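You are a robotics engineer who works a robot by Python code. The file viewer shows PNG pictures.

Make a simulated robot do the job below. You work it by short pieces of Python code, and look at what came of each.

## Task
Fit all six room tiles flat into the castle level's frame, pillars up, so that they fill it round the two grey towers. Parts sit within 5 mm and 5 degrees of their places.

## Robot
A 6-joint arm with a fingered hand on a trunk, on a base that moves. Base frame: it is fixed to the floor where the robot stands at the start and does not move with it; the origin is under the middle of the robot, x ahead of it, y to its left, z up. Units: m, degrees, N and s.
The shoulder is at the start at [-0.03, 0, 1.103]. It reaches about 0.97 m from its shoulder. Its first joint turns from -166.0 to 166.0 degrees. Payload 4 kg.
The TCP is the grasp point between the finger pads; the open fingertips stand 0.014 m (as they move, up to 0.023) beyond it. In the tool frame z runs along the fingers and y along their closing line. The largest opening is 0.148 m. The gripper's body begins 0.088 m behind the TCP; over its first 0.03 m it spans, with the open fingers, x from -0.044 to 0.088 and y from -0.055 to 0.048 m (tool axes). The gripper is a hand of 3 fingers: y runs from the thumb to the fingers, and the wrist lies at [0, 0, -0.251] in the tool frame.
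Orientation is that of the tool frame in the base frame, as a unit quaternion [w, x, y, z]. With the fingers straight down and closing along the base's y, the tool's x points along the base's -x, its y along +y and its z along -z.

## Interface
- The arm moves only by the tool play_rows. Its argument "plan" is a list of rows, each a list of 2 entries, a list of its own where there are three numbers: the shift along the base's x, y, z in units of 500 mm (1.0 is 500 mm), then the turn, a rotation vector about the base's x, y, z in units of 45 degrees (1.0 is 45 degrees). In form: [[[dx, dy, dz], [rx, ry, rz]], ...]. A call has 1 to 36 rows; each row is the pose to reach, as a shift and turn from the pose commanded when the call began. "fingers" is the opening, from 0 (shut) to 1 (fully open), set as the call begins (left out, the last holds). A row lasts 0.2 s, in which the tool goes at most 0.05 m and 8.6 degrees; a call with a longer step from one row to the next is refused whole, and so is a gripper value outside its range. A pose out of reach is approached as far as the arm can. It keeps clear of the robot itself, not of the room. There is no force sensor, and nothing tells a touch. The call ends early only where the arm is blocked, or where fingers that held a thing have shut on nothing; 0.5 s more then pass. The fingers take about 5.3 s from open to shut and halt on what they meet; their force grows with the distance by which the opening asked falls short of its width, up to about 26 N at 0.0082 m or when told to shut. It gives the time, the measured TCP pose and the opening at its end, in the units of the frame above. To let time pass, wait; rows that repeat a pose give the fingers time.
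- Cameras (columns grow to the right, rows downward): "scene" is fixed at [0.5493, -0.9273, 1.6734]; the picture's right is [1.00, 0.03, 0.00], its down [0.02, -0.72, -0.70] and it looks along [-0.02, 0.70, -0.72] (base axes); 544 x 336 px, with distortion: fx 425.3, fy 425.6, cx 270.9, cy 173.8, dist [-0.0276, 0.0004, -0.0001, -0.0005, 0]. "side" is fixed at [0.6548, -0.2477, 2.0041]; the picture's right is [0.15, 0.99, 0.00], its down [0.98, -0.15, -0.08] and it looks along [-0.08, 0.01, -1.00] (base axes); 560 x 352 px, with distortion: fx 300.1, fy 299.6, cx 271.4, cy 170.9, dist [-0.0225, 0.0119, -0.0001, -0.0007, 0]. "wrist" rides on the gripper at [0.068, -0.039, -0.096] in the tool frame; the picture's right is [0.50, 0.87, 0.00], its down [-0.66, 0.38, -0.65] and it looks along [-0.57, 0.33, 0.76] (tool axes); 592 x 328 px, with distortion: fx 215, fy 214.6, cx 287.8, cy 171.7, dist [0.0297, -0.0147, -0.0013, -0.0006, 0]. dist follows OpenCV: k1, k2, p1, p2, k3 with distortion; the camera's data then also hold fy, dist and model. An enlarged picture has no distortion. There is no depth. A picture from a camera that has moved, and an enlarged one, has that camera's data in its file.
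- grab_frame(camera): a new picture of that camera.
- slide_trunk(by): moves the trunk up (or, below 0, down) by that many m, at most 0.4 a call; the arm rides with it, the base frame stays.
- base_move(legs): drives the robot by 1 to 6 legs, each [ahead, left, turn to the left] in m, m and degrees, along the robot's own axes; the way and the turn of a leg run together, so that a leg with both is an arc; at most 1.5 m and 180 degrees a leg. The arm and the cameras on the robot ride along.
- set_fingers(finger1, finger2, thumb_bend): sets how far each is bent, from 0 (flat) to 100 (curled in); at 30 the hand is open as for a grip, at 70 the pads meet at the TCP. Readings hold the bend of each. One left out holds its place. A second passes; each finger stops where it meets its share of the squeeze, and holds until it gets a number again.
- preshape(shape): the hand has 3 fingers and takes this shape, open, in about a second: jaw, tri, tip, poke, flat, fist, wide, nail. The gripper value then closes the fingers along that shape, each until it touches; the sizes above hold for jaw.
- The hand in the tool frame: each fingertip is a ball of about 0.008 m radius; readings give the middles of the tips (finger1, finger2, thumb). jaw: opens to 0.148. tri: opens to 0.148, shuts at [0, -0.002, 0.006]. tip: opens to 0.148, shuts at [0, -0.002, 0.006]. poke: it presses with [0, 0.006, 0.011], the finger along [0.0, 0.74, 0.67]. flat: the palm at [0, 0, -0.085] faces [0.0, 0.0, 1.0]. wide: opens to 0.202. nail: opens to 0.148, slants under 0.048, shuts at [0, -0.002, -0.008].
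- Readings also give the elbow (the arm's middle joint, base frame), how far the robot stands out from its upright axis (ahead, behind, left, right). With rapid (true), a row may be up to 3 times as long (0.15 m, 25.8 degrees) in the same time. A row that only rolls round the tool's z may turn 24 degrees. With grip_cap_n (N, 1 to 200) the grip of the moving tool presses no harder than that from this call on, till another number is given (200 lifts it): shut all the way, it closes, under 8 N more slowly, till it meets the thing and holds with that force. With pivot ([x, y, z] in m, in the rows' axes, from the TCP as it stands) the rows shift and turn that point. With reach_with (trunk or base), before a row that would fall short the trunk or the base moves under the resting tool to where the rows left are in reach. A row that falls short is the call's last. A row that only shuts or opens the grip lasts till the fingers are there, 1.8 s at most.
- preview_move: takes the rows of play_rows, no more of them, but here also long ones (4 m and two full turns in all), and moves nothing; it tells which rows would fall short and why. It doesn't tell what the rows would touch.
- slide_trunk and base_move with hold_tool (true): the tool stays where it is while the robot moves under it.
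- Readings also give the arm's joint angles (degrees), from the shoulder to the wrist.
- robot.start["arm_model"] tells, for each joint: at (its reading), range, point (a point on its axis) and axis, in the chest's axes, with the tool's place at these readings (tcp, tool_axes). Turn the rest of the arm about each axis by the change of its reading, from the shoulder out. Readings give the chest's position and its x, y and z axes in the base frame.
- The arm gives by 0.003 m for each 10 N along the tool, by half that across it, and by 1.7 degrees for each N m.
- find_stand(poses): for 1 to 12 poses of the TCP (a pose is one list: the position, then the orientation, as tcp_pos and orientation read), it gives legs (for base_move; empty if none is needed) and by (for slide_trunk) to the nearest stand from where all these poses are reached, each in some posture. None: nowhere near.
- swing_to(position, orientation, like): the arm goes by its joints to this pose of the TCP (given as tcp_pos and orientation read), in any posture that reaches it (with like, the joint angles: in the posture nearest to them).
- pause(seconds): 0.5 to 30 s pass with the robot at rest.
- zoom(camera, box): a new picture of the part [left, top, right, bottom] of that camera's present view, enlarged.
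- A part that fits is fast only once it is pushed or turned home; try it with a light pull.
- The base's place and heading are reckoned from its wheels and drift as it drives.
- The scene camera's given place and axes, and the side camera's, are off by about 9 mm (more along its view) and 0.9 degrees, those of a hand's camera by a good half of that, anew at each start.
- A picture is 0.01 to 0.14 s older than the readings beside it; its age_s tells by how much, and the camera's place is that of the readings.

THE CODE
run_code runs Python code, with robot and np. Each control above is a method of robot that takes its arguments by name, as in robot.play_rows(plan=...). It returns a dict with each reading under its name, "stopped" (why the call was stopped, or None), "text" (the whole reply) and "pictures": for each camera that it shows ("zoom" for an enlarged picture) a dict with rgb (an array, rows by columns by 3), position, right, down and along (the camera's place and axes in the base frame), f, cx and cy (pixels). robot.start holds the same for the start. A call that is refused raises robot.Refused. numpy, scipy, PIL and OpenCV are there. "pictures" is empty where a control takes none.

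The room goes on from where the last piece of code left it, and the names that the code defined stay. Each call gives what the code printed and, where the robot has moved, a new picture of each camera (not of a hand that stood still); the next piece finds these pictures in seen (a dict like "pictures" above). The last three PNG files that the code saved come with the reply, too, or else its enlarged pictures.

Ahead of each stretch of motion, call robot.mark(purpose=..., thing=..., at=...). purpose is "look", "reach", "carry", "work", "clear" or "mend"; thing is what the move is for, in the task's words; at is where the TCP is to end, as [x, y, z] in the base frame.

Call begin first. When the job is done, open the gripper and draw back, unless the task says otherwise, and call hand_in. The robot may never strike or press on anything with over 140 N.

Request:
begin()

```text
The code runs in /workdir/runs/start0.
time: 0.0
tcp_pos: [0.1525, -0.3925, 1.147]
orientation: [0.0, 0.0, 1.0, 0.001]
grip_width: 0.1475
shape: jaw
bend: [30.0, 30.0, 30.0]
fingertips: [[0.071, 0.0415, 0.0057], [-0.071, 0.0411, 0.005], [0.0005, -0.0817, 0.0052]]
joint angles: [70.9, 5.1, 0.0, 99.4, 8.6, 72.8, -163.3]
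elbow: [0.0502, -0.0661, 1.4652]
trunk travel left (down, up): [-0.254, 0.063]
robot x, y, heading: [-0.0008, -0.001, -0.2]
stands out: [0.26, 0.291, 0.36, 0.483]
chest position: [-0.0597, 0.0012, 1.1071]
chest axes: [[0.9885, 0.0, -0.151], [0.0, 1.0, 0.0], [0.151, 0.0, 0.9885]]
at 0 s; pictures: scene, wrist, side
```

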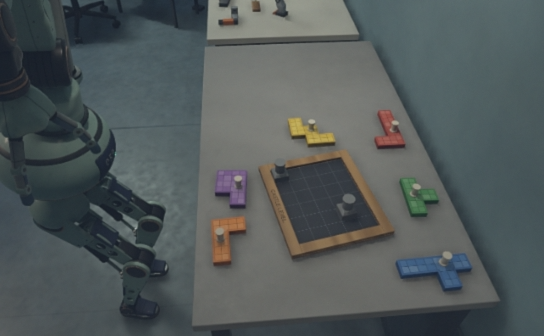

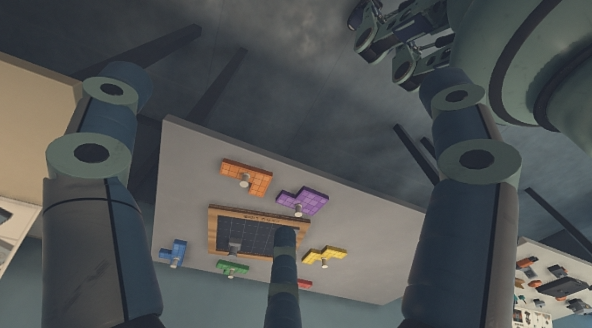

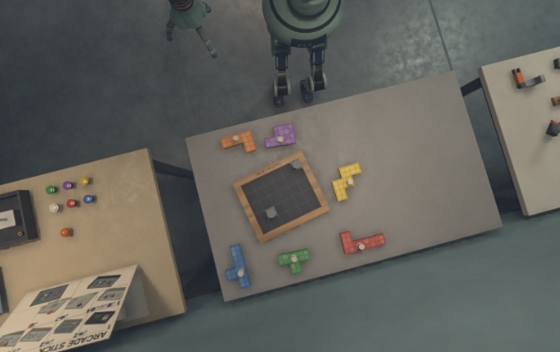

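```python
import json
print({k:(v if k not in('pictures',) else None) for k,v in robot.start.items()})
for k,p in robot.start['pictures'].items():
    print(k,{a:b for a,b in p.items() if a!='rgb'})
z1=robot.zoom(camera='side',box=[200,110,400,300])
print({a:b for a,b in z1['pictures']['zoom'].items() if a!='rgb'}, z1['pictures']['zoom']['rgb'].shape)
z2=robot.zoom(camera='scene',box=[190,90,490,310])
```

```text
{'stopped': None, 'text': 'time: 0.0\ntcp_pos: [0.1525, -0.3925, 1.147]\norientation: [0.0, 0.0, 1.0, 0.001]\ngrip_width: 0.1475\nshape: jaw\nbend: [30.0, 30.0, 30.0]\nfingertips: [[0.071, 0.0415, 0.0057], [-0.071, 0.0411, 0.005], [0.0005, -0.0817, 0.0052]]\njoint angles: [70.9, 5.1, 0.0, 99.4, 8.6, 72.8, -163.3]\nelbow: [0.0502, -0.0661, 1.4652]\ntrunk travel left (down, up): [-0.254, 0.063]\nrobot x, y, heading: [-0.0008, -0.001, -0.2]\nstands out: [0.26, 0.291, 0.36, 0.483]\nchest position: [-0.0597, 0.0012, 1.1071]\nchest axes: [[0.9885, 0.0, -0.151], [0.0, 1.0, 0.0], [0.151, 0.0, 0.9885]]', 'time': 0.0, 'tcp_pos': [0.1525, -0.3925, 1.147], 'orientation': [0.0, 0.0, 1.0, 0.001], 'grip_width': 0.1475, 'shape': 'jaw', 'bend': [30.0, 30.0, 30.0], 'fingertips': [[0.071, 0.0415, 0.0057], [-0.071, 0.0411, 0.005], [0.0005, -0.0817, 0.0052]], 'joint angles': [70.9, 5.1, 0.0, 99.4, 8.6, 72.8, -163.3], 'elbow': [0.0502, -0.0661, 1.4652], 'trunk travel left (down, up)': [-0.254, 0.063], 'robot x, y, heading': [-0.0008, -0.001, -0.2], 'stands out': [0.26, 0.291, 0.36, 0.483], 'chest position': [-0.0597, 0.0012, 1.1071], 'chest axes': [[0.9885, 0.0, -0.151], [0.0, 1.0, 0.0], [0.151, 0.0, 0.9885]], 'pictures': None, 'arm_model': {'at': [70.95, 5.11, 0.0, 99.4, 8.61, 72.81, -163.31], 'range': [[-164.0, 164.0], [-84.0, 118.0], [0.0, 0.0], [2.0, 147.0], [-164.0, 164.0], [-115.0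, 115.0], [-172.0, 172.0]], 'point': [[0.03, 0.0, -0.1675], [0.03, 0.0, 0.0], [0.0333, -0.0095, 0.1119], [0.0533, -0.0673, 0.3695], [0.0913, -0.1775, 0.3786], [0.1656, -0.3926, 0.3197], [0.1762, -0.3926, 0.2505]], 'axis': [[0.0, 0.0, -1.0], [0.9452, 0.3265, 0.0], [0.0, 0.0, 0.0], [0.9452, 0.3265, 0.0], [0.316, -0.915, -0.2506], [0.9468, 0.2873, 0.1449], [0.1513, 0.0, -0.9885]], 'slides': [False, False, False, False, False, False, False], 'tcp': [0.2035, -0.3926, 0.0719], 'tool_axes': [[-0.9885, -0.0001, -0.1513], [-0.0001, 1.0, -0.0001], [0.1513, 0.0, -0.9885]]}}
scene {'position': array([ 0.5493, -0.9273,  1.6734]), 'right': array([0.9997, 0.0253, 0.    ]), 'down': array([ 0.0181, -0.7158, -0.698 ]), 'along': array([-0.0177,  0.6978, -0.7161]), 'f': 425.3, 'cx': 270.9, 'cy': 173.8, 'fy': 425.6, 'dist': array([-0.0276,  0.0004, -0.0001, -0.0005,  0.    ]), 'model': 'radial', 'age_s': 0.056}
wrist {'position': array([ 0.0851, -0.4314,  1.2443]), 'right': array([-5.011e-01,  8.654e-01, -1.000e-04]), 'down': array([0.6547, 0.3791, 0.654 ]), 'along': array([ 0.566 ,  0.3276, -0.7565]), 'f': 215.0, 'cx': 287.8, 'cy': 171.7, 'fy': 214.6, 'dist': array([ 0.0297, -0.0147, -0.0013, -0.0006,  0.    ]), 'model': 'radial', 'age_s': 0.04}
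side {'position': array([ 0.6548, -0.2477,  2.0041]), 'right': array([0.1538, 0.9881, 0.    ]), 'down': array([ 0.985 , -0.1533, -0.0792]), 'along': array([-0.0783,  0.0122, -0.9969]), 'f': 300.1, 'cx': 271.4, 'cy': 170.9, 'fy': 299.6, 'dist': array([-0.0225,  0.0119, -0.0001, -0.0007,  0.    ]), 'model': 'radial', 'age_s': 0.099}
{'position': array([ 0.6548, -0.2477,  2.0041]), 'right': array([0.1538, 0.9881, 0.    ]), 'down': array([ 0.985 , -0.1533, -0.0792]), 'along': array([-0.0783,  0.0122, -0.9969]), 'f': 548.2, 'cx': 227.0, 'cy': 111.9, 'age_s': 0.099} (350, 560, 3)
at 0 s; pictures: 002_zoom.png, 003_zoom.png
```

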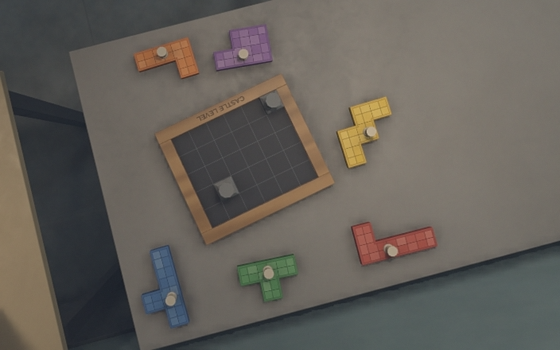

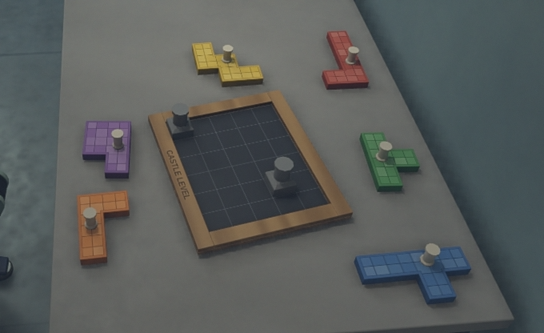

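```python
from PIL import Image
import cv2
def zm(cam,cx,cy,w):
    h=w*{'side':352/560,'scene':336/544,'wrist':328/592}[cam]
    return robot.zoom(camera=cam,box=[int(round(cx-w/2)),int(round(cy-h/2)),int(round(cx+w/2)),int(round(cy+h/2))])['pictures']['zoom']
Z={}
loc_side=dict(frame=(281,196,170),orange=(239,141,93),purple=(281,136,93),yellow=(346,182,93),red=(362,243,93),green=(294,261,93),blue=(238,266,93))
loc_scene=dict(frame=(325,200,190),orange=(228,240,91),purple=(232,187,91),yellow=(311,132,91),red=(389,129,91),green=(418,196,91),blue=(434,270,91))
for k,v in loc_side.items(): Z['side',k]=zm('side',*v)
for k,v in loc_scene.items(): Z['scene',k]=zm('scene',*v)
def mosaic(ims,cols,fn,scale=1):
    h=max(i.shape[0] for i in ims);w=max(i.shape[1] for i in ims)
    rows=(len(ims)+cols-1)//cols
    M=np.zeros((rows*h,cols*w,3),np.uint8)
    for n,i in enumerate(ims): M[n//cols*h:n//cols*h+i.shape[0],n%cols*w:n%cols*w+i.shape[1]]=i
    if scale!=1: M=cv2.resize(M,None,fx=scale,fy=scale,interpolation=cv2.INTER_CUBIC)
    Image.fromarray(M).save(fn)
names=['orange','purple','yellow','red','green','blue']
mosaic([Z['side',k]['rgb'] for k in names],3,'a.png')
mosaic([Z['scene',k]['rgb'] for k in names],3,'b.png')
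mosaic([Z['side','frame']['rgb'],Z['scene','frame']['rgb']],1,'c.png',2)
for k,p in Z.items(): print(k,p['rgb'].shape,p['f'],p['cx'],p['cy'])
```

```text
('side', 'frame') (350, 560, 3) 985.2 247.8 92.0
('side', 'orange') (350, 560, 3) 1783.8 472.8 353.3
('side', 'purple') (350, 560, 3) 1785.4 222.6 383.4
('side', 'yellow') (350, 560, 3) 1799.5 -169.3 107.8
('side', 'red') (350, 560, 3) 1786.7 -262.5 -257.4
('side', 'green') (350, 560, 3) 1794.4 143.7 -366.6
('side', 'blue') (350, 560, 3) 1794.4 480.4 -396.6
('scene', 'frame') (333, 544, 3) 1194.8 118.9 92.4
('scene', 'orange') (333, 544, 3) 2507.4 525.3 -224.5
('scene', 'purple') (333, 544, 3) 2512.1 501.7 88.2
('scene', 'yellow') (333, 544, 3) 2521.8 33.7 414.4
('scene', 'red') (333, 544, 3) 2514.2 -429.1 432.2
('scene', 'green') (333, 544, 3) 2484.6 -591.8 35.7
('scene', 'blue') (333, 544, 3) 2468.8 -682.3 -395.9
at 0 s; pictures: a.png, b.png, c.png
```

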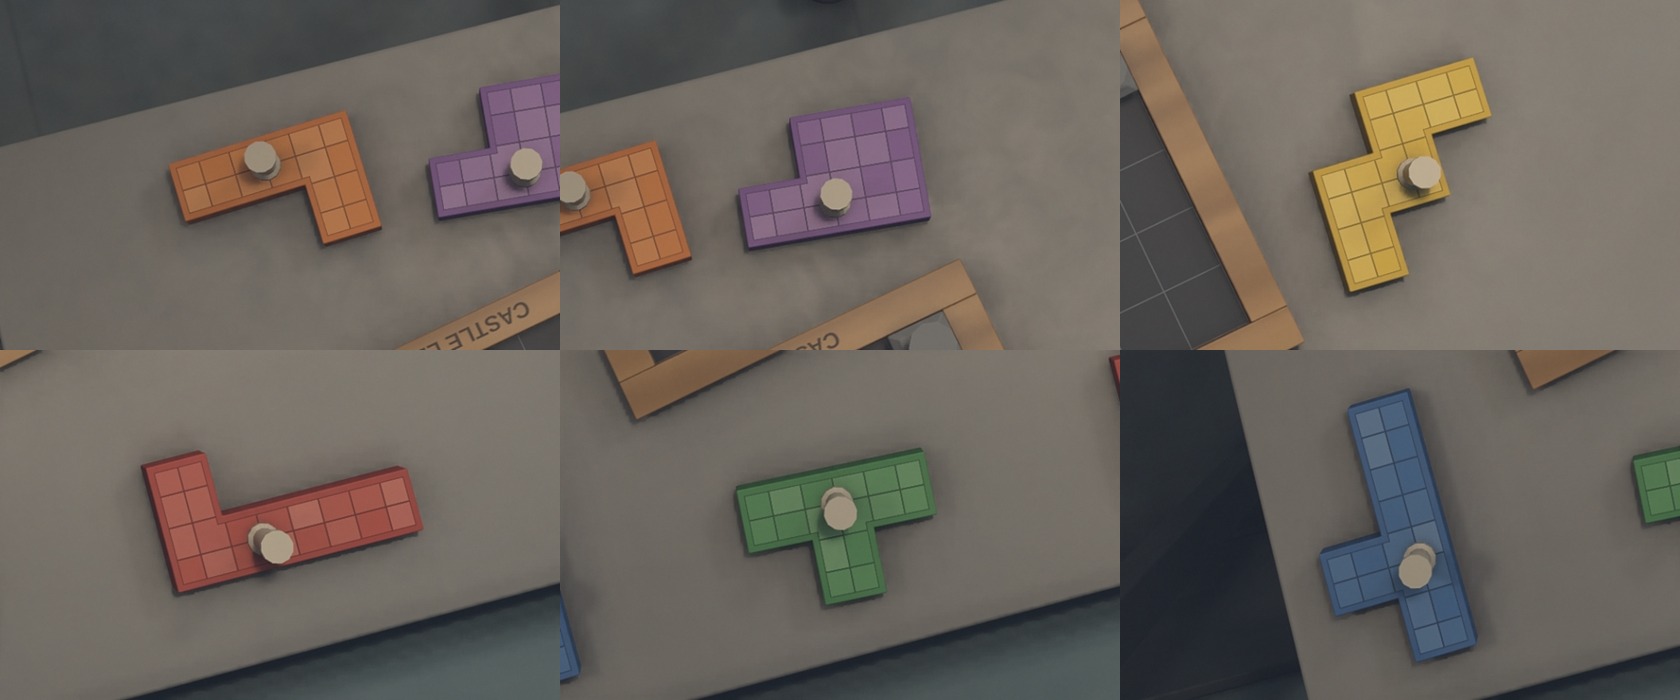

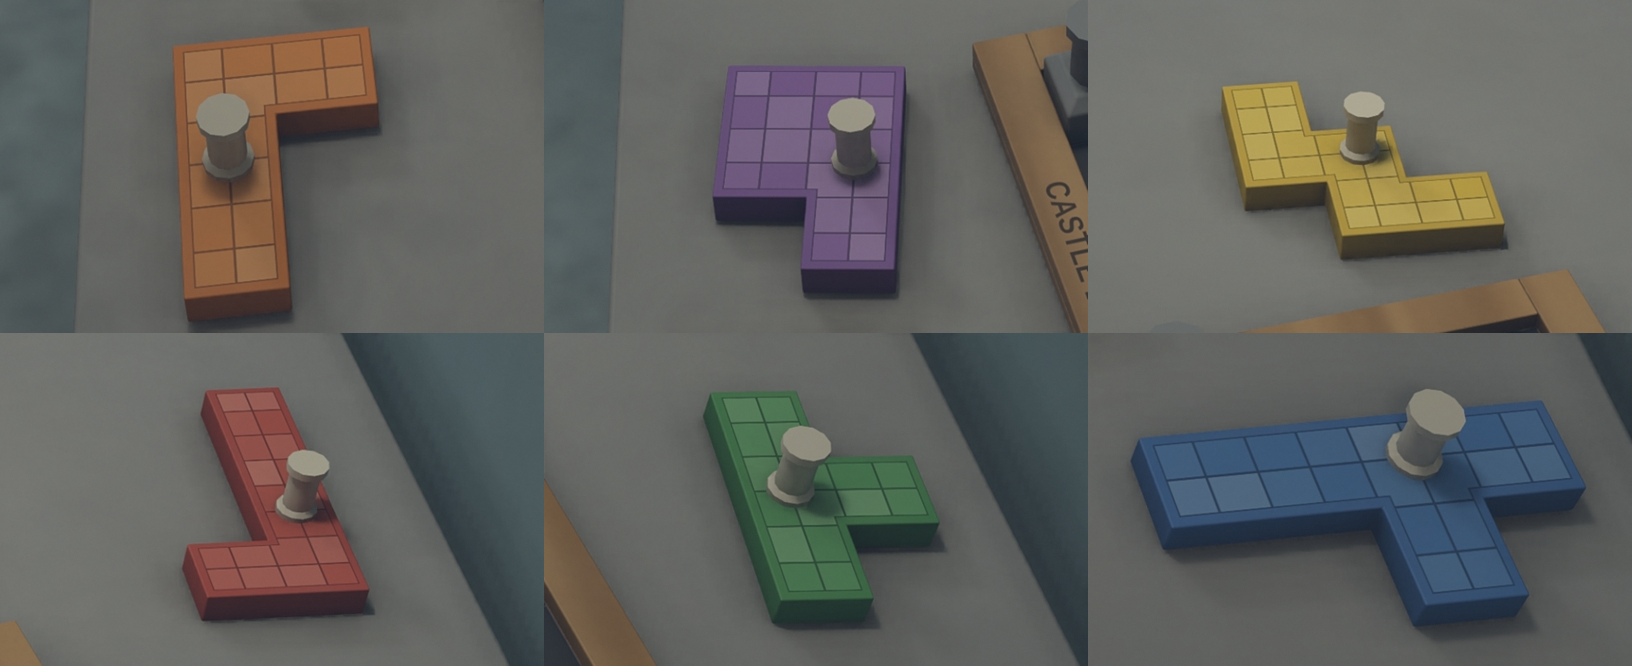

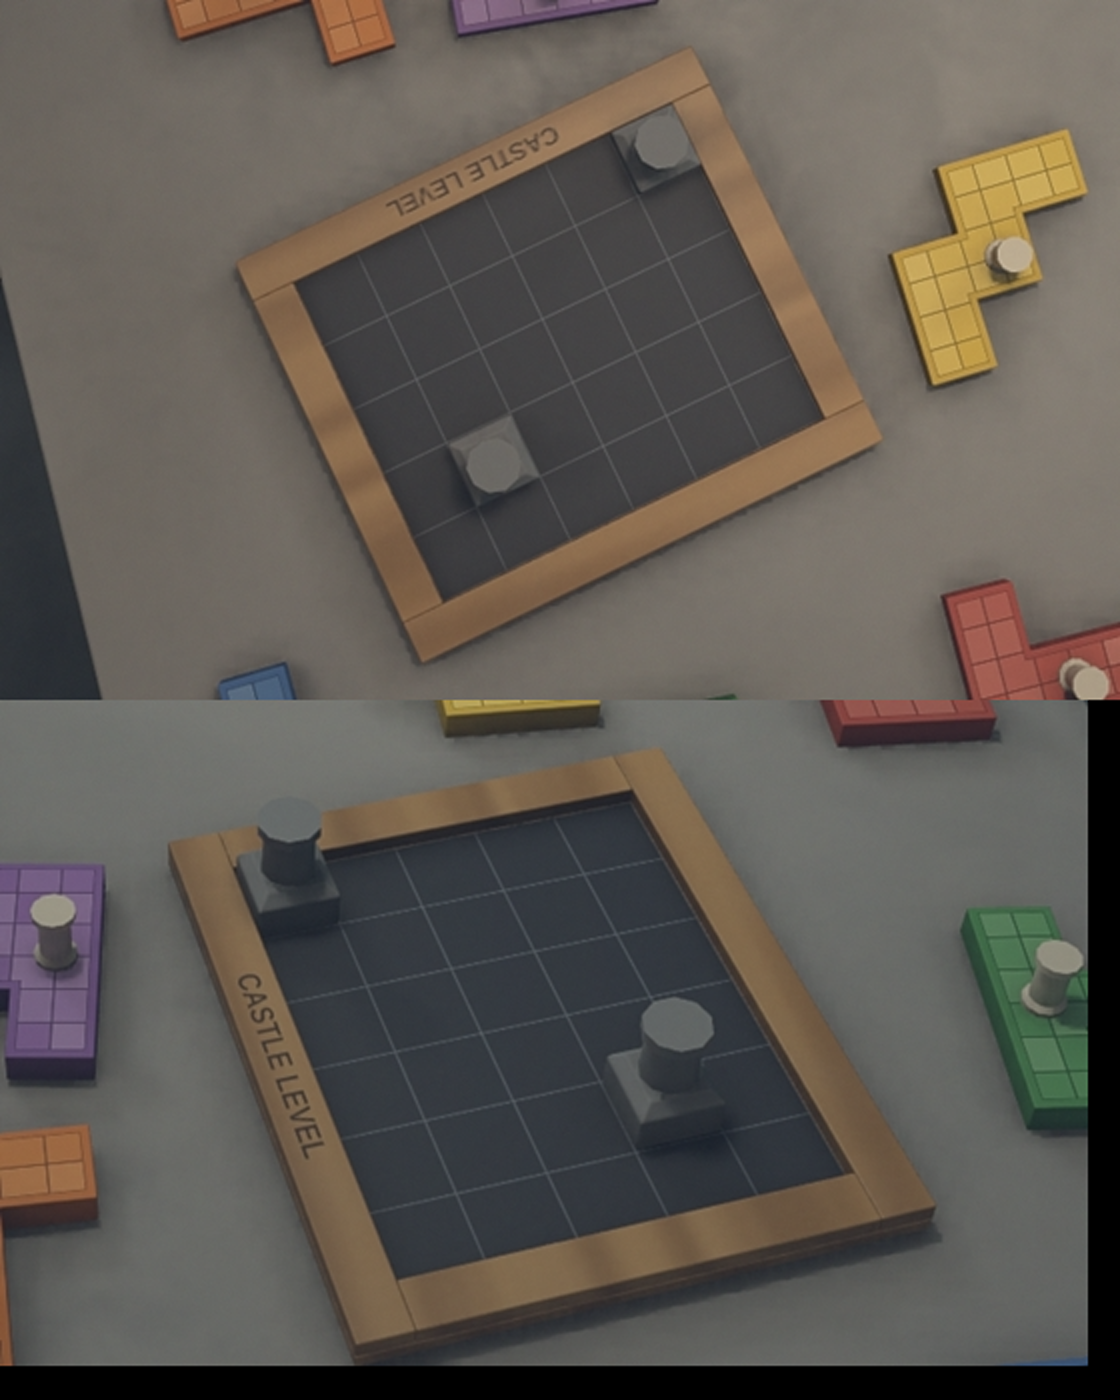

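```python
cells=dict(orange=([(0,0),(0,1),(0,2),(1,2)],(0,1)),
purple=([(0,1),(0,2),(1,0),(1,1),(1,2)],(1,1)),
yellow=([(0,1),(0,2),(1,0),(1,1),(2,0)],(1,1)),
red=([(0,0),(1,0),(1,1),(1,2),(1,3)],(1,1)),
green=([(0,0),(0,1),(0,2),(1,1)],(0,1)),
blue=([(0,1),(1,1),(2,1),(3,1),(2,0)],(2,1)))
shape={k:[(a-p[0],b-p[1]) for a,b in c] for k,(c,p) in cells.items()}
def rot(c,r):
    for _ in range(r): c=[(-b,a) for a,b in c]
    return c
free={(i,j) for i in range(5) for j in range(6)}-{(0,5),(3,1)}
sols=[]
def rec(free,left,cur):
    if not left: sols.append(dict(cur));return
    t=min(free)
    for k in left:
        for r in range(4):
            c=rot(shape[k],r)
            for a,b in c:
                o=(t[0]-a,t[1]-b)
                s={(o[0]+x,o[1]+y) for x,y in c}
                if s<=free: rec(free-s,[l for l in left if l!=k],cur+[(k,(o,r))])
rec(free,names,[])
for s in sols:
    G=[['#']*6 for _ in range(5)]
    for k,(o,r) in s.items():
        for x,y in rot(shape[k],r): G[o[0]+x][o[1]+y]=k[0].upper() if (x,y)==(0,0) else k[0]
    print(s);print('\n'.join(' '.join(g) for g in G))
Z['wrist','a']=zm('wrist',255,225,230)
Z['wrist','b']=zm('wrist',275,190,130)
Z['side','hand']=zm('side',190,32,100)
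mosaic([Z['wrist','a']['rgb'],Z['wrist','b']['rgb']],1,'a.png',2)
mosaic([Z['side','hand']['rgb']],1,'b.png',2)
```

```text
{'yellow': ((1, 1), 3), 'orange': ((0, 3), 0), 'blue': ((2, 0), 2), 'purple': ((2, 3), 3), 'red': ((3, 5), 1), 'green': ((4, 2), 2)}
y y o O o #
b Y y p o r
B b y P p r
b # g p p R
b g G g r r
at 0 s; pictures: a.png, b.png
```

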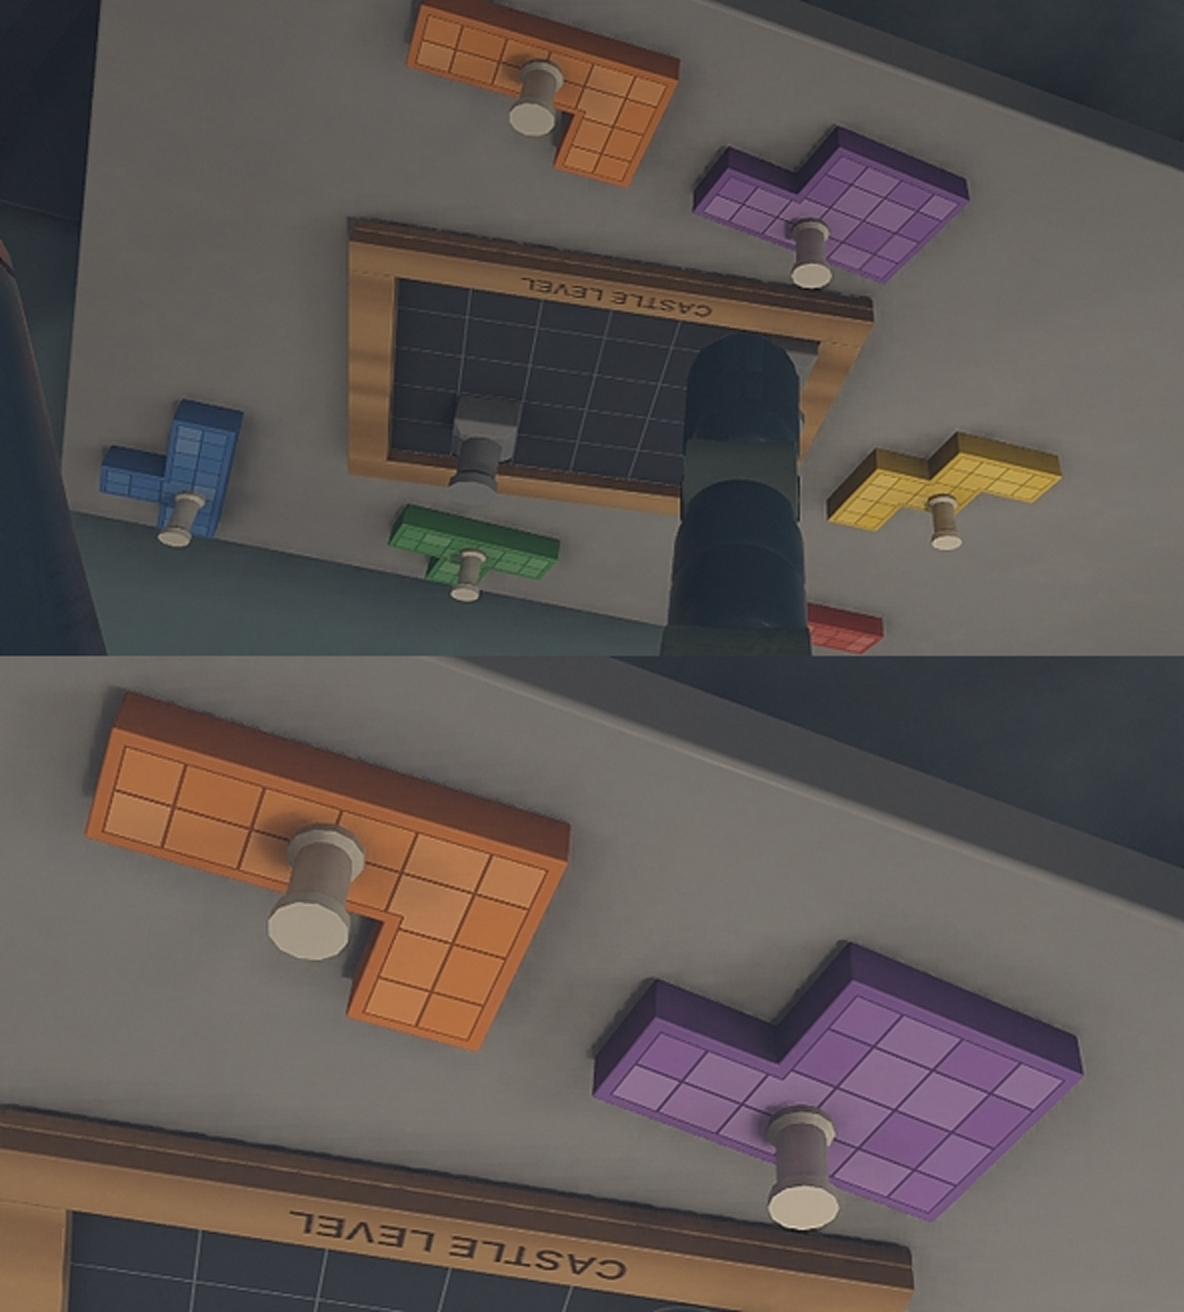

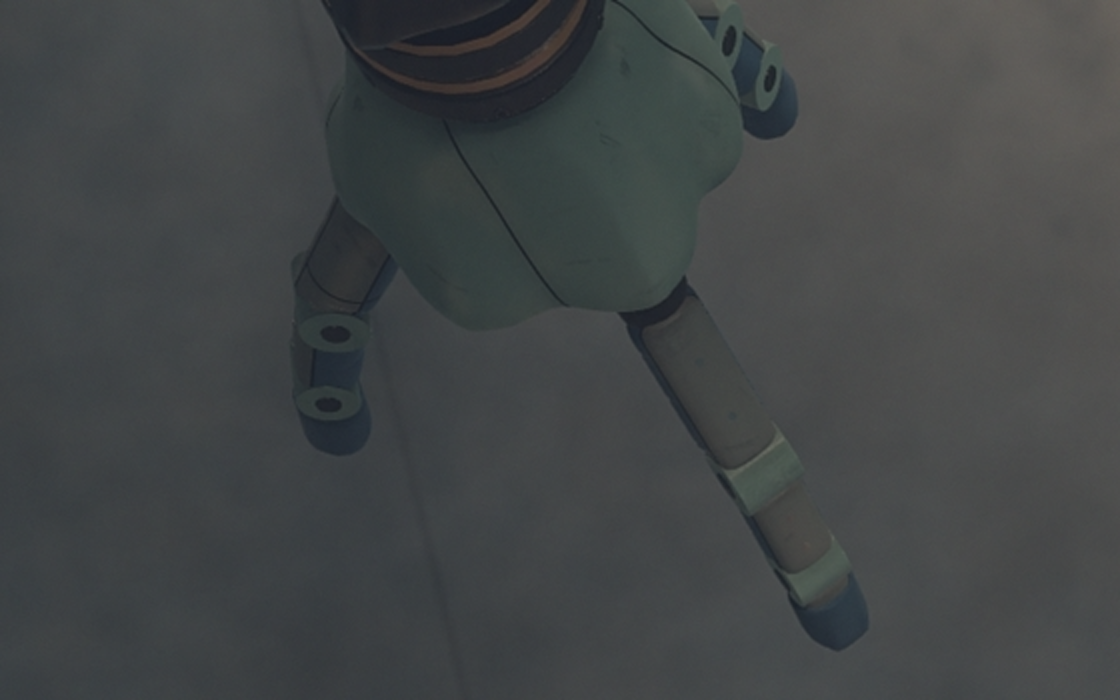

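```python
from scipy.spatial.transform import Rotation as Rot
from scipy.optimize import least_squares
obs=[]
def add(key,obj,off,sc,lst):
    for kind,ij,uv in lst:
        obs.append((key,obj,kind,ij,((uv[0]-off[0]+.5)/sc-.5,(uv[1]-off[1]+.5)/sc-.5)))
T='t';B='b';P='p'
add(('side','orange'),'orange',(0,0),1,[(T,(-.5,-1.5),(168,164)),(T,(-.5,1.5),(346,111)),(T,(1.5,1.5),(381,226)),(T,(1.5,.5),(323,243)),(T,(.5,-1.5),(185,220)),(P,(0,0),(260,157))])
add(('side','purple'),'purple',(560,0),1,[(T,(-1.5,-.5),(790,118)),(T,(-1.5,1.5),(910,98)),(T,(.5,1.5),(930,216)),(T,(.5,-1.5),(749,247)),(T,(-.5,-1.5),(739,189)),(P,(0,0),(836,194))])
add(('side','yellow'),'yellow',(1120,0),1,[(T,(-1.5,-.5),(1355,93)),(T,(-1.5,1.5),(1474,58)),(T,(-.5,1.5),(1491,115)),(T,(.5,.5),(1450,195)),(T,(1.5,-.5),(1409,274)),(T,(1.5,-1.5),(1350,291)),(T,(-.5,-1.5),(1314,171)),(P,(0,0),(1425,172))])
add(('side','red'),'red',(0,350),1,[(T,(-1.5,-1.5),(146,467)),(T,(-1.5,-.5),(206,454)),(T,(-.5,2.5),(408,470)),(T,(.5,2.5),(423,529)),(T,(.5,-1.5),(179,593)),(P,(0,0),(277,547))])
add(('side','green'),'green',(560,350),1,[(T,(-.5,-1.5),(737,491)),(T,(-.5,1.5),(924,453)),(T,(.5,1.5),(936,514)),(T,(1.5,.5),(886,592)),(T,(1.5,-.5),(826,605)),(T,(.5,-1.5),(749,553)),(P,(0,0),(841,513))])
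add(('side','blue'),'blue',(1120,350),1,[(T,(-2.5,-.5),(1348,409)),(T,(-2.5,.5),(1409,393)),(T,(1.5,.5),(1476,644)),(T,(1.5,-.5),(1415,662)),(T,(.5,-1.5),(1336,616)),(T,(-.5,-1.5),(1319,554)),(P,(0,0),(1415,572))])
add(('scene','orange'),'orange',(0,0),1,[(T,(-.5,1.5),(174,45)),(T,(1.5,1.5),(369,28)),(T,(1.5,.5),(377,102)),(T,(.5,-1.5),(290,287)),(T,(-.5,-1.5),(184,299)),(P,(0,0),(222,114)),(B,(.5,-1.5),(291,308)),(B,(-.5,-1.5),(188,320)),(B,(1.5,.5),(378,126))])
add(('scene','purple'),'purple',(544,0),1,[(T,(-1.5,1.5),(729,66)),(T,(.5,1.5),(905,67)),(T,(.5,-1.5),(896,268)),(T,(-.5,-1.5),(802,269)),(T,(-1.5,-.5),(714,196)),(P,(0,0),(851,115))])
add(('scene','yellow'),'yellow',(1088,0),1,[(T,(-1.5,1.5),(1222,86)),(T,(-.5,1.5),(1297,82)),(T,(.5,.5),(1390,127)),(T,(1.5,-.5),(1487,173)),(T,(1.5,-1.5),(1504,224)),(T,(-.5,-1.5),(1340,234)),(T,(-1.5,-.5),(1244,187)),(P,(0,0),(1364,105))])
add(('scene','red'),'red',(0,333),1,[(T,(-.5,2.5),(206,391)),(T,(.5,2.5),(278,388)),(T,(.5,-1.5),(368,590)),(T,(-1.5,-1.5),(205,597)),(T,(-1.5,-.5),(188,545)),(P,(0,0),(308,464))])
add(('scene','green'),'green',(544,333),1,[(T,(-.5,1.5),(710,393)),(T,(.5,1.5),(796,392)),(T,(1.5,.5),(912,456)),(T,(1.5,-.5),(938,522)),(T,(.5,-1.5),(872,597)),(T,(-.5,-1.5),(779,599)),(P,(0,0),(806,444))])
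add(('scene','blue'),'blue',(1088,333),1,[(T,(-2.5,.5),(1139,438)),(T,(1.5,.5),(1542,402)),(T,(1.5,-.5),(1585,486)),(T,(.5,-1.5),(1528,592)),(T,(-.5,-1.5),(1423,604)),(T,(-2.5,-.5),(1171,526)),(P,(0,0),(1436,412))])
add(('side','frame'),'frame',(0,0),2,[('o',(0,0),(237,266)),('o',(0,6),(692,47)),('o',(5,6),(882,437)),('o',(5,0),(422,662)),('i',(0,0),(295,283)),('i',(0,6),(674,103)),('i',(5,6),(826,418)),('i',(5,0),(442,601)),('g',(1,1),(388,316)),('g',(2,2),(481,349)),('g',(3,3),(574,383)),('g',(4,4),(668,416)),('g',(1,4),(577,226))])
add(('scene','frame'),'frame',(0,700),2,[('o',(0,0),(357,1345)),('o',(5,0),(935,1207)),('o',(5,6),(660,748)),('o',(0,6),(168,843)),('i',(0,0),(397,1279)),('i',(5,0),(853,1173)),('i',(5,6),(632,790)),('g',(1,1),(457,1193)),('g',(2,2),(515,1101))])
add(('wrist','b'),'orange',(0,656),2,[(T,(-.5,-1.5),(113,728)),(T,(-.5,1.5),(567,862)),(T,(1.5,1.5),(478,1050)),(T,(1.5,.5),(347,1015)),(T,(.5,-1.5),(86,836)),(P,(0,0),(308,930)),(B,(-.5,-1.5),(127,692)),(B,(-.5,1.5),(570,825))])
add(('wrist','b'),'purple',(0,656),2,[(T,(-1.5,-.5),(853,978)),(T,(-1.5,1.5),(1083,1074)),(T,(.5,1.5),(934,1221)),(T,(.5,-1.5),(593,1094)),(T,(-.5,-1.5),(657,1017)),(P,(0,0),(803,1207))])
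add(('wrist','a'),'frame',(0,0),2,[('o',(0,0),(349,241)),('o',(0,6),(874,322)),('o',(5,0),(349,472))])
add(('wrist','a'),'yellow',(0,0),2,[(T,(-1.5,-.5),(958,450)),(T,(-1.5,1.5),(1061,474)),(T,(1.5,-1.5),(828,520)),(P,(0,0),(946,542))])
add(('wrist','a'),'green',(0,0),2,[(T,(-.5,-1.5),(406,523)),(T,(-.5,1.5),(559,556)),(P,(0,0),(465,593))])
add(('wrist','a'),'blue',(0,0),2,[(T,(-2.5,-.5),(175,419)),(T,(-2.5,.5),(240,430)),(P,(0,0),(174,537))])

def outline(c):
    S=set(c);E={}
    for a,b in c:
        if (a+1,b) not in S:E[(a+.5,b-.5)]=(a+.5,b+.5)
        if (a,b+1) not in S:E[(a+.5,b+.5)]=(a-.5,b+.5)
        if (a-1,b) not in S:E[(a-.5,b+.5)]=(a-.5,b-.5)
        if (a,b-1) not in S:E[(a-.5,b-.5)]=(a+.5,b-.5)
    s=min(E);L=[s]
    while E[L[-1]]!=s:L.append(E[L[-1]])
    L=np.array(L);out=[]
    for n in range(len(L)):
        d0=L[n]-L[n-1];d1=L[(n+1)%len(L)]-L[n]
        if abs(d0@d1)<.5: out.append((tuple(L[n]),np.array([-d0[1]-d1[1],d0[0]+d1[0]])))
    return out
OUT={k:outline(shape[k]) for k in names}
def R2(t): return np.array([[np.cos(t),-np.sin(t)],[np.sin(t),np.cos(t)]])
def camRt(p,e):
    R=np.array([p['right'],p['down'],p['along']]).T
    U,_,V=np.linalg.svd(R);R=U@V
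    return R@Rot.from_rotvec(e[3:]).as_matrix(), np.array(p['position'])+R@e[:3]
def proj(p,e,X):
    R,t=camRt(p,e);c=(np.atleast_2d(X)-t)@R
    x=c[:,0]/c[:,2];y=c[:,1]/c[:,2]
    if 'dist' in p:
        k1,k2,p1,p2,k3=p['dist'];r=x*x+y*y;s=1+k1*r+k2*r*r
        x,y=x*s+2*p1*x*y+p2*(r+2*x*x),y*s+p1*(r+2*y*y)+2*p2*x*y
    return np.c_[p['f']*x+p['cx'],p.get('fy',p['f'])*y+p['cy']]
def back(p,e,uv,z):
    R,t=camRt(p,e);d=R@np.array([(uv[0]-p['cx'])/p['f'],(uv[1]-p['cy'])/p.get('fy',p['f']),1]);return t+d*(z-t[2])/d[2]
M=dict(side=np.zeros(6),scene=np.zeros(6),wrist=np.zeros(6),pitch=.04,gap=.001,zt=.8,th=.014,ph=.035,fw=.025,fi=.001,fz=.004,fh=.015)
for k in names:
    o=[o for o in obs if o[0]==('side',k) and o[2]==P][0]
    M[k]=np.r_[back(Z[o[0]],np.zeros(6),o[4],.85)[:2],0.1]
M['frame']=np.r_[back(Z['side','frame'],np.zeros(6),(147,141),.81)[:2],.3]
def pack(M,keys): return np.concatenate([np.atleast_1d(M[k]) for k in keys])
def unpack(x,M,keys):
    N=dict(M);n=0
    for k in keys:
        s=np.size(M[k]);N[k]=x[n:n+s].copy() if np.ndim(M[k]) else float(x[n]);n+=s
    return N
def pt(M,obj,kind,ij):
    l=np.array(ij)*M['pitch']
    if obj=='frame':
        s=np.sign(np.array(ij)-1.)
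        if kind=='o': l=l+s*M['fw'];z=M['fh']
        elif kind=='i': l=l+s*M['fi'];z=M['fh']
        else: z=M['fz']
    else:
        if kind==P: z=M['th']+M['ph']
        else: l=l+dict(OUT[obj])[ij]*M['gap'];z=M['th'] if kind==T else 0
    return np.r_[M[obj][:2]+R2(M[obj][2])@l,M['zt']+z]
def prior(M):
    r=[]
    for c,s in(('side',1),('scene',1),('wrist',.55)):
        r+=list(M[c][:3]/(s*np.array([.005,.005,.008])))+list(M[c][3:]/(s*np.radians(.52)))
    return np.array(r)
def res0(M): return np.concatenate([(proj(Z[k],M[k[0]],pt(M,o,kd,ij))[0]-uv) for k,o,kd,ij,uv in obs])
keys=list(M)
s=least_squares(lambda x:np.r_[res0(unpack(x,M,keys)),prior(unpack(x,M,keys))],pack(M,keys),x_scale=.01)
M=unpack(s.x,M,keys);sd=unpack(np.sqrt(np.diag(np.linalg.inv(s.jac.T@s.jac))),M,keys)
np.set_printoptions(precision=4,suppress=True,linewidth=150)
for k in keys: print(k,np.round(M[k],4),np.round(sd[k],4))
r=res0(M);print(r.std(),abs(r).max())
```

```text
side [-0.0013  0.0028 -0.0032 -0.0039  0.0025 -0.0007] [0.0035 0.0037 0.0052 0.0026 0.0026 0.0036]
scene [0.0004 0.0006 0.0086 0.0035 0.0129 0.003 ] [0.0034 0.0027 0.0048 0.0009 0.0026 0.0026]
wrist [ 0.0004 -0.0002 -0.0024 -0.0037 -0.0032 -0.0076] [0.0024 0.0025 0.0033 0.0015 0.0026 0.0028]
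pitch 0.0404 0.0003
gap 0.0009 0.0001
zt 0.8499 0.0044
th 0.0148 0.0004
ph 0.0305 0.0003
fw 0.0251 0.0003
fi 0.0001 0.0003
fz 0.0082 0.0011
fh 0.0165 0.0006
orange [ 0.4317 -0.3472  0.1457] [0.0028 0.0027 0.004 ]
purple [ 0.462  -0.1818  0.0178] [0.0031 0.0032 0.0042]
yellow [0.6592 0.05   0.129 ] [0.0042 0.0044 0.0043]
red [0.9016 0.0501 0.0878] [0.0054 0.0047 0.0041]
green [ 0.9069 -0.2009  0.0422] [0.0051 0.0037 0.0043]
blue [ 0.9287 -0.402   0.1204] [0.005  0.0035 0.004 ]
frame [ 0.6115 -0.3575  0.2907] [0.0035 0.0029 0.0038]
0.6024295272559841 1.8038331352458954
at 0 s; pictures: none, as the robot has not moved
```

```python
sol=sols[0]
def target(M,k):
    o,r=sol[k]
    return np.r_[M['frame'][:2]+R2(M['frame'][2])@((np.array(o)+.5)*M['pitch']),M['frame'][2]+r*np.pi/2]
R0=Rot.from_quat([0,1,0,0])
def Rt(yaw): return Rot.from_euler('z',yaw,degrees=True)*R0
def q(R): x,y,z,w=R.as_quat();return [w,x,y,z]
for uv in[(193,325),(499,301),(372,41),(205,46)]:print(back(robot.start['pictures']['scene'],M['scene'],uv,M['zt']))
for uv in[(186,138),(223,302),(502,227),(453,71)]:print(back(robot.start['pictures']['side'],M['side'],uv,M['zt']))
poses=[]
for k in names:
    print(k,M[k],target(M,k),np.degrees(target(M,k)[2]-M[k][2]))
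    poses.append([*M[k][:2],.885,*q(Rt(-100))]);poses.append([*target(M,k)[:2],.89,*q(Rt(-100))])
poses=[[float(v) for v in p] for p in poses]
print(robot.find_stand(poses=poses))
for n,k in enumerate(names):
    print(k,robot.find_stand(poses=poses[2*n:2*n+2]))
```

```text
[ 0.3947 -0.5449  0.8499]
[ 1.0259 -0.4818  0.8499]
[0.9273 0.6129 0.8499]
[0.2833 0.5567 0.8499]
[ 0.3934 -0.5422  0.8499]
[ 1.0308 -0.4876  0.8499]
[0.9193 0.6045 0.8499]
[0.2881 0.5411 0.8499]
orange [ 0.4317 -0.3472  0.1457] [ 0.5903 -0.2161  0.2907] 8.310353020828838
purple [ 0.462  -0.1818  0.0178] [ 0.6678 -0.1929  5.0031] 285.63944113039815
yellow [0.6592 0.05   0.129 ] [ 0.6522 -0.282   5.0031] 279.2686953520118
red [0.9016 0.0501 0.0878] [ 0.6833 -0.1038  1.8615] 101.62952895965759
green [ 0.9069 -0.2009  0.0422] [ 0.7569 -0.2085  3.4323] 194.2401297753647
blue [ 0.9287 -0.402   0.1204] [ 0.7025 -0.3092  3.4323] 189.76044698275473
{'stopped': None, 'text': 'legs: None\nby: None', 'legs': None, 'by': None, 'pictures': {}}
orange {'stopped': None, 'text': 'legs: [[0.075, -0.075, 0.0]]\nby: 0.0', 'legs': [[0.075, -0.075, 0.0]], 'by': 0.0, 'pictures': {}}
purple {'stopped': None, 'text': 'legs: [[0.15, 0.0, 0.0]]\nby: 0.0', 'legs': [[0.15, 0.0, 0.0]], 'by': 0.0, 'pictures': {}}
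yellow {'stopped': None, 'text': 'legs: [[0.15, -0.075, 0.0]]\nby: 0.0', 'legs': [[0.15, -0.075, 0.0]], 'by': 0.0, 'pictures': {}}
red {'stopped': None, 'text': 'legs: [[0.375, 0.075, 0.0], [0.0, 0.0, 15.0]]\nby: -0.2', 'legs': [[0.375, 0.075, 0.0], [0.0, 0.0, 15.0]], 'by': -0.2, 'pictures': {}}
green {'stopped': None, 'text': 'legs: [[0.375, -0.15, 0.0], [0.0, 0.0, 15.0]]\nby: -0.2', 'legs': [[0.375, -0.15, 0.0], [0.0, 0.0, 15.0]], 'by': -0.2, 'pictures': {}}
blue {'stopped': None, 'text': 'legs: [[0.45, -0.15, 0.0], [0.0, 0.0, 30.0]]\nby: -0.2', 'legs': [[0.45, -0.15, 0.0], [0.0, 0.0, 30.0]], 'by': -0.2, 'pictures': {}}
at 0 s; pictures: scene, wrist, side
```

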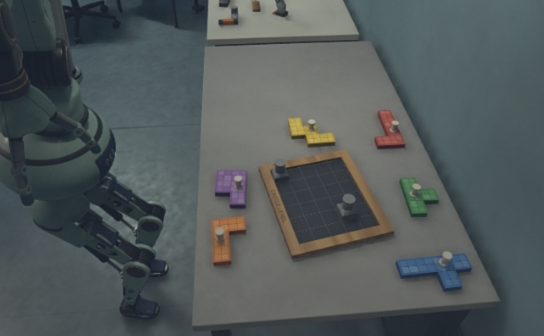

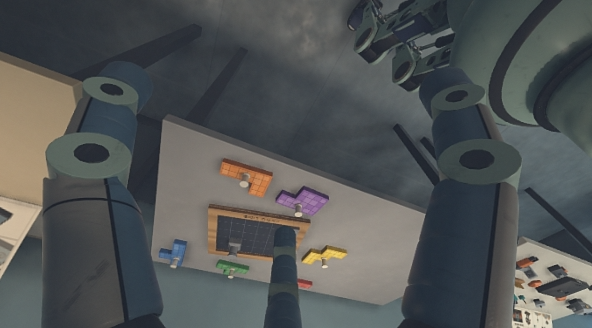

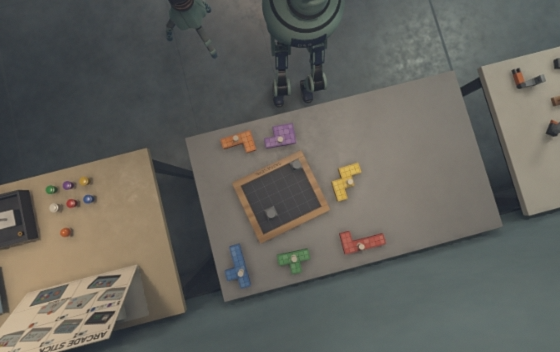

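```python
Z['side','body']=robot.zoom(camera='side',box=[200,0,400,126])['pictures']['zoom']
Z['scene','body']=robot.zoom(camera='scene',box=[0,0,300,336])['pictures']['zoom']
def bright(im,g=.6): return (255*(im/255.)**g).astype(np.uint8)
mosaic([bright(Z['side','body']['rgb'])],1,'a.png',2)
mosaic([bright(Z['scene','body']['rgb'])],1,'b.png',3)
mosaic([bright(seen['wrist']['rgb'])],1,'c.png',2.5)
for k in[('side','body'),('scene','body')]:print({a:b for a,b in Z[k].items() if a!='rgb'})
```

```text
{'position': array([ 0.6548, -0.2477,  2.0041]), 'right': array([0.1538, 0.9881, 0.    ]), 'down': array([ 0.985 , -0.1533, -0.0792]), 'along': array([-0.0783,  0.0122, -0.9969]), 'f': 822.5, 'cx': 200.3, 'cy': 473.4, 'age_s': 0.099}
{'position': array([ 0.5493, -0.9273,  1.6734]), 'right': array([0.9997, 0.0253, 0.    ]), 'down': array([ 0.0181, -0.7158, -0.698 ]), 'along': array([-0.0177,  0.6978, -0.7161]), 'f': 415.1, 'cx': 282.1, 'cy': 172.1, 'age_s': 0.056}
at 0 s; pictures: a.png, b.png, c.png
```

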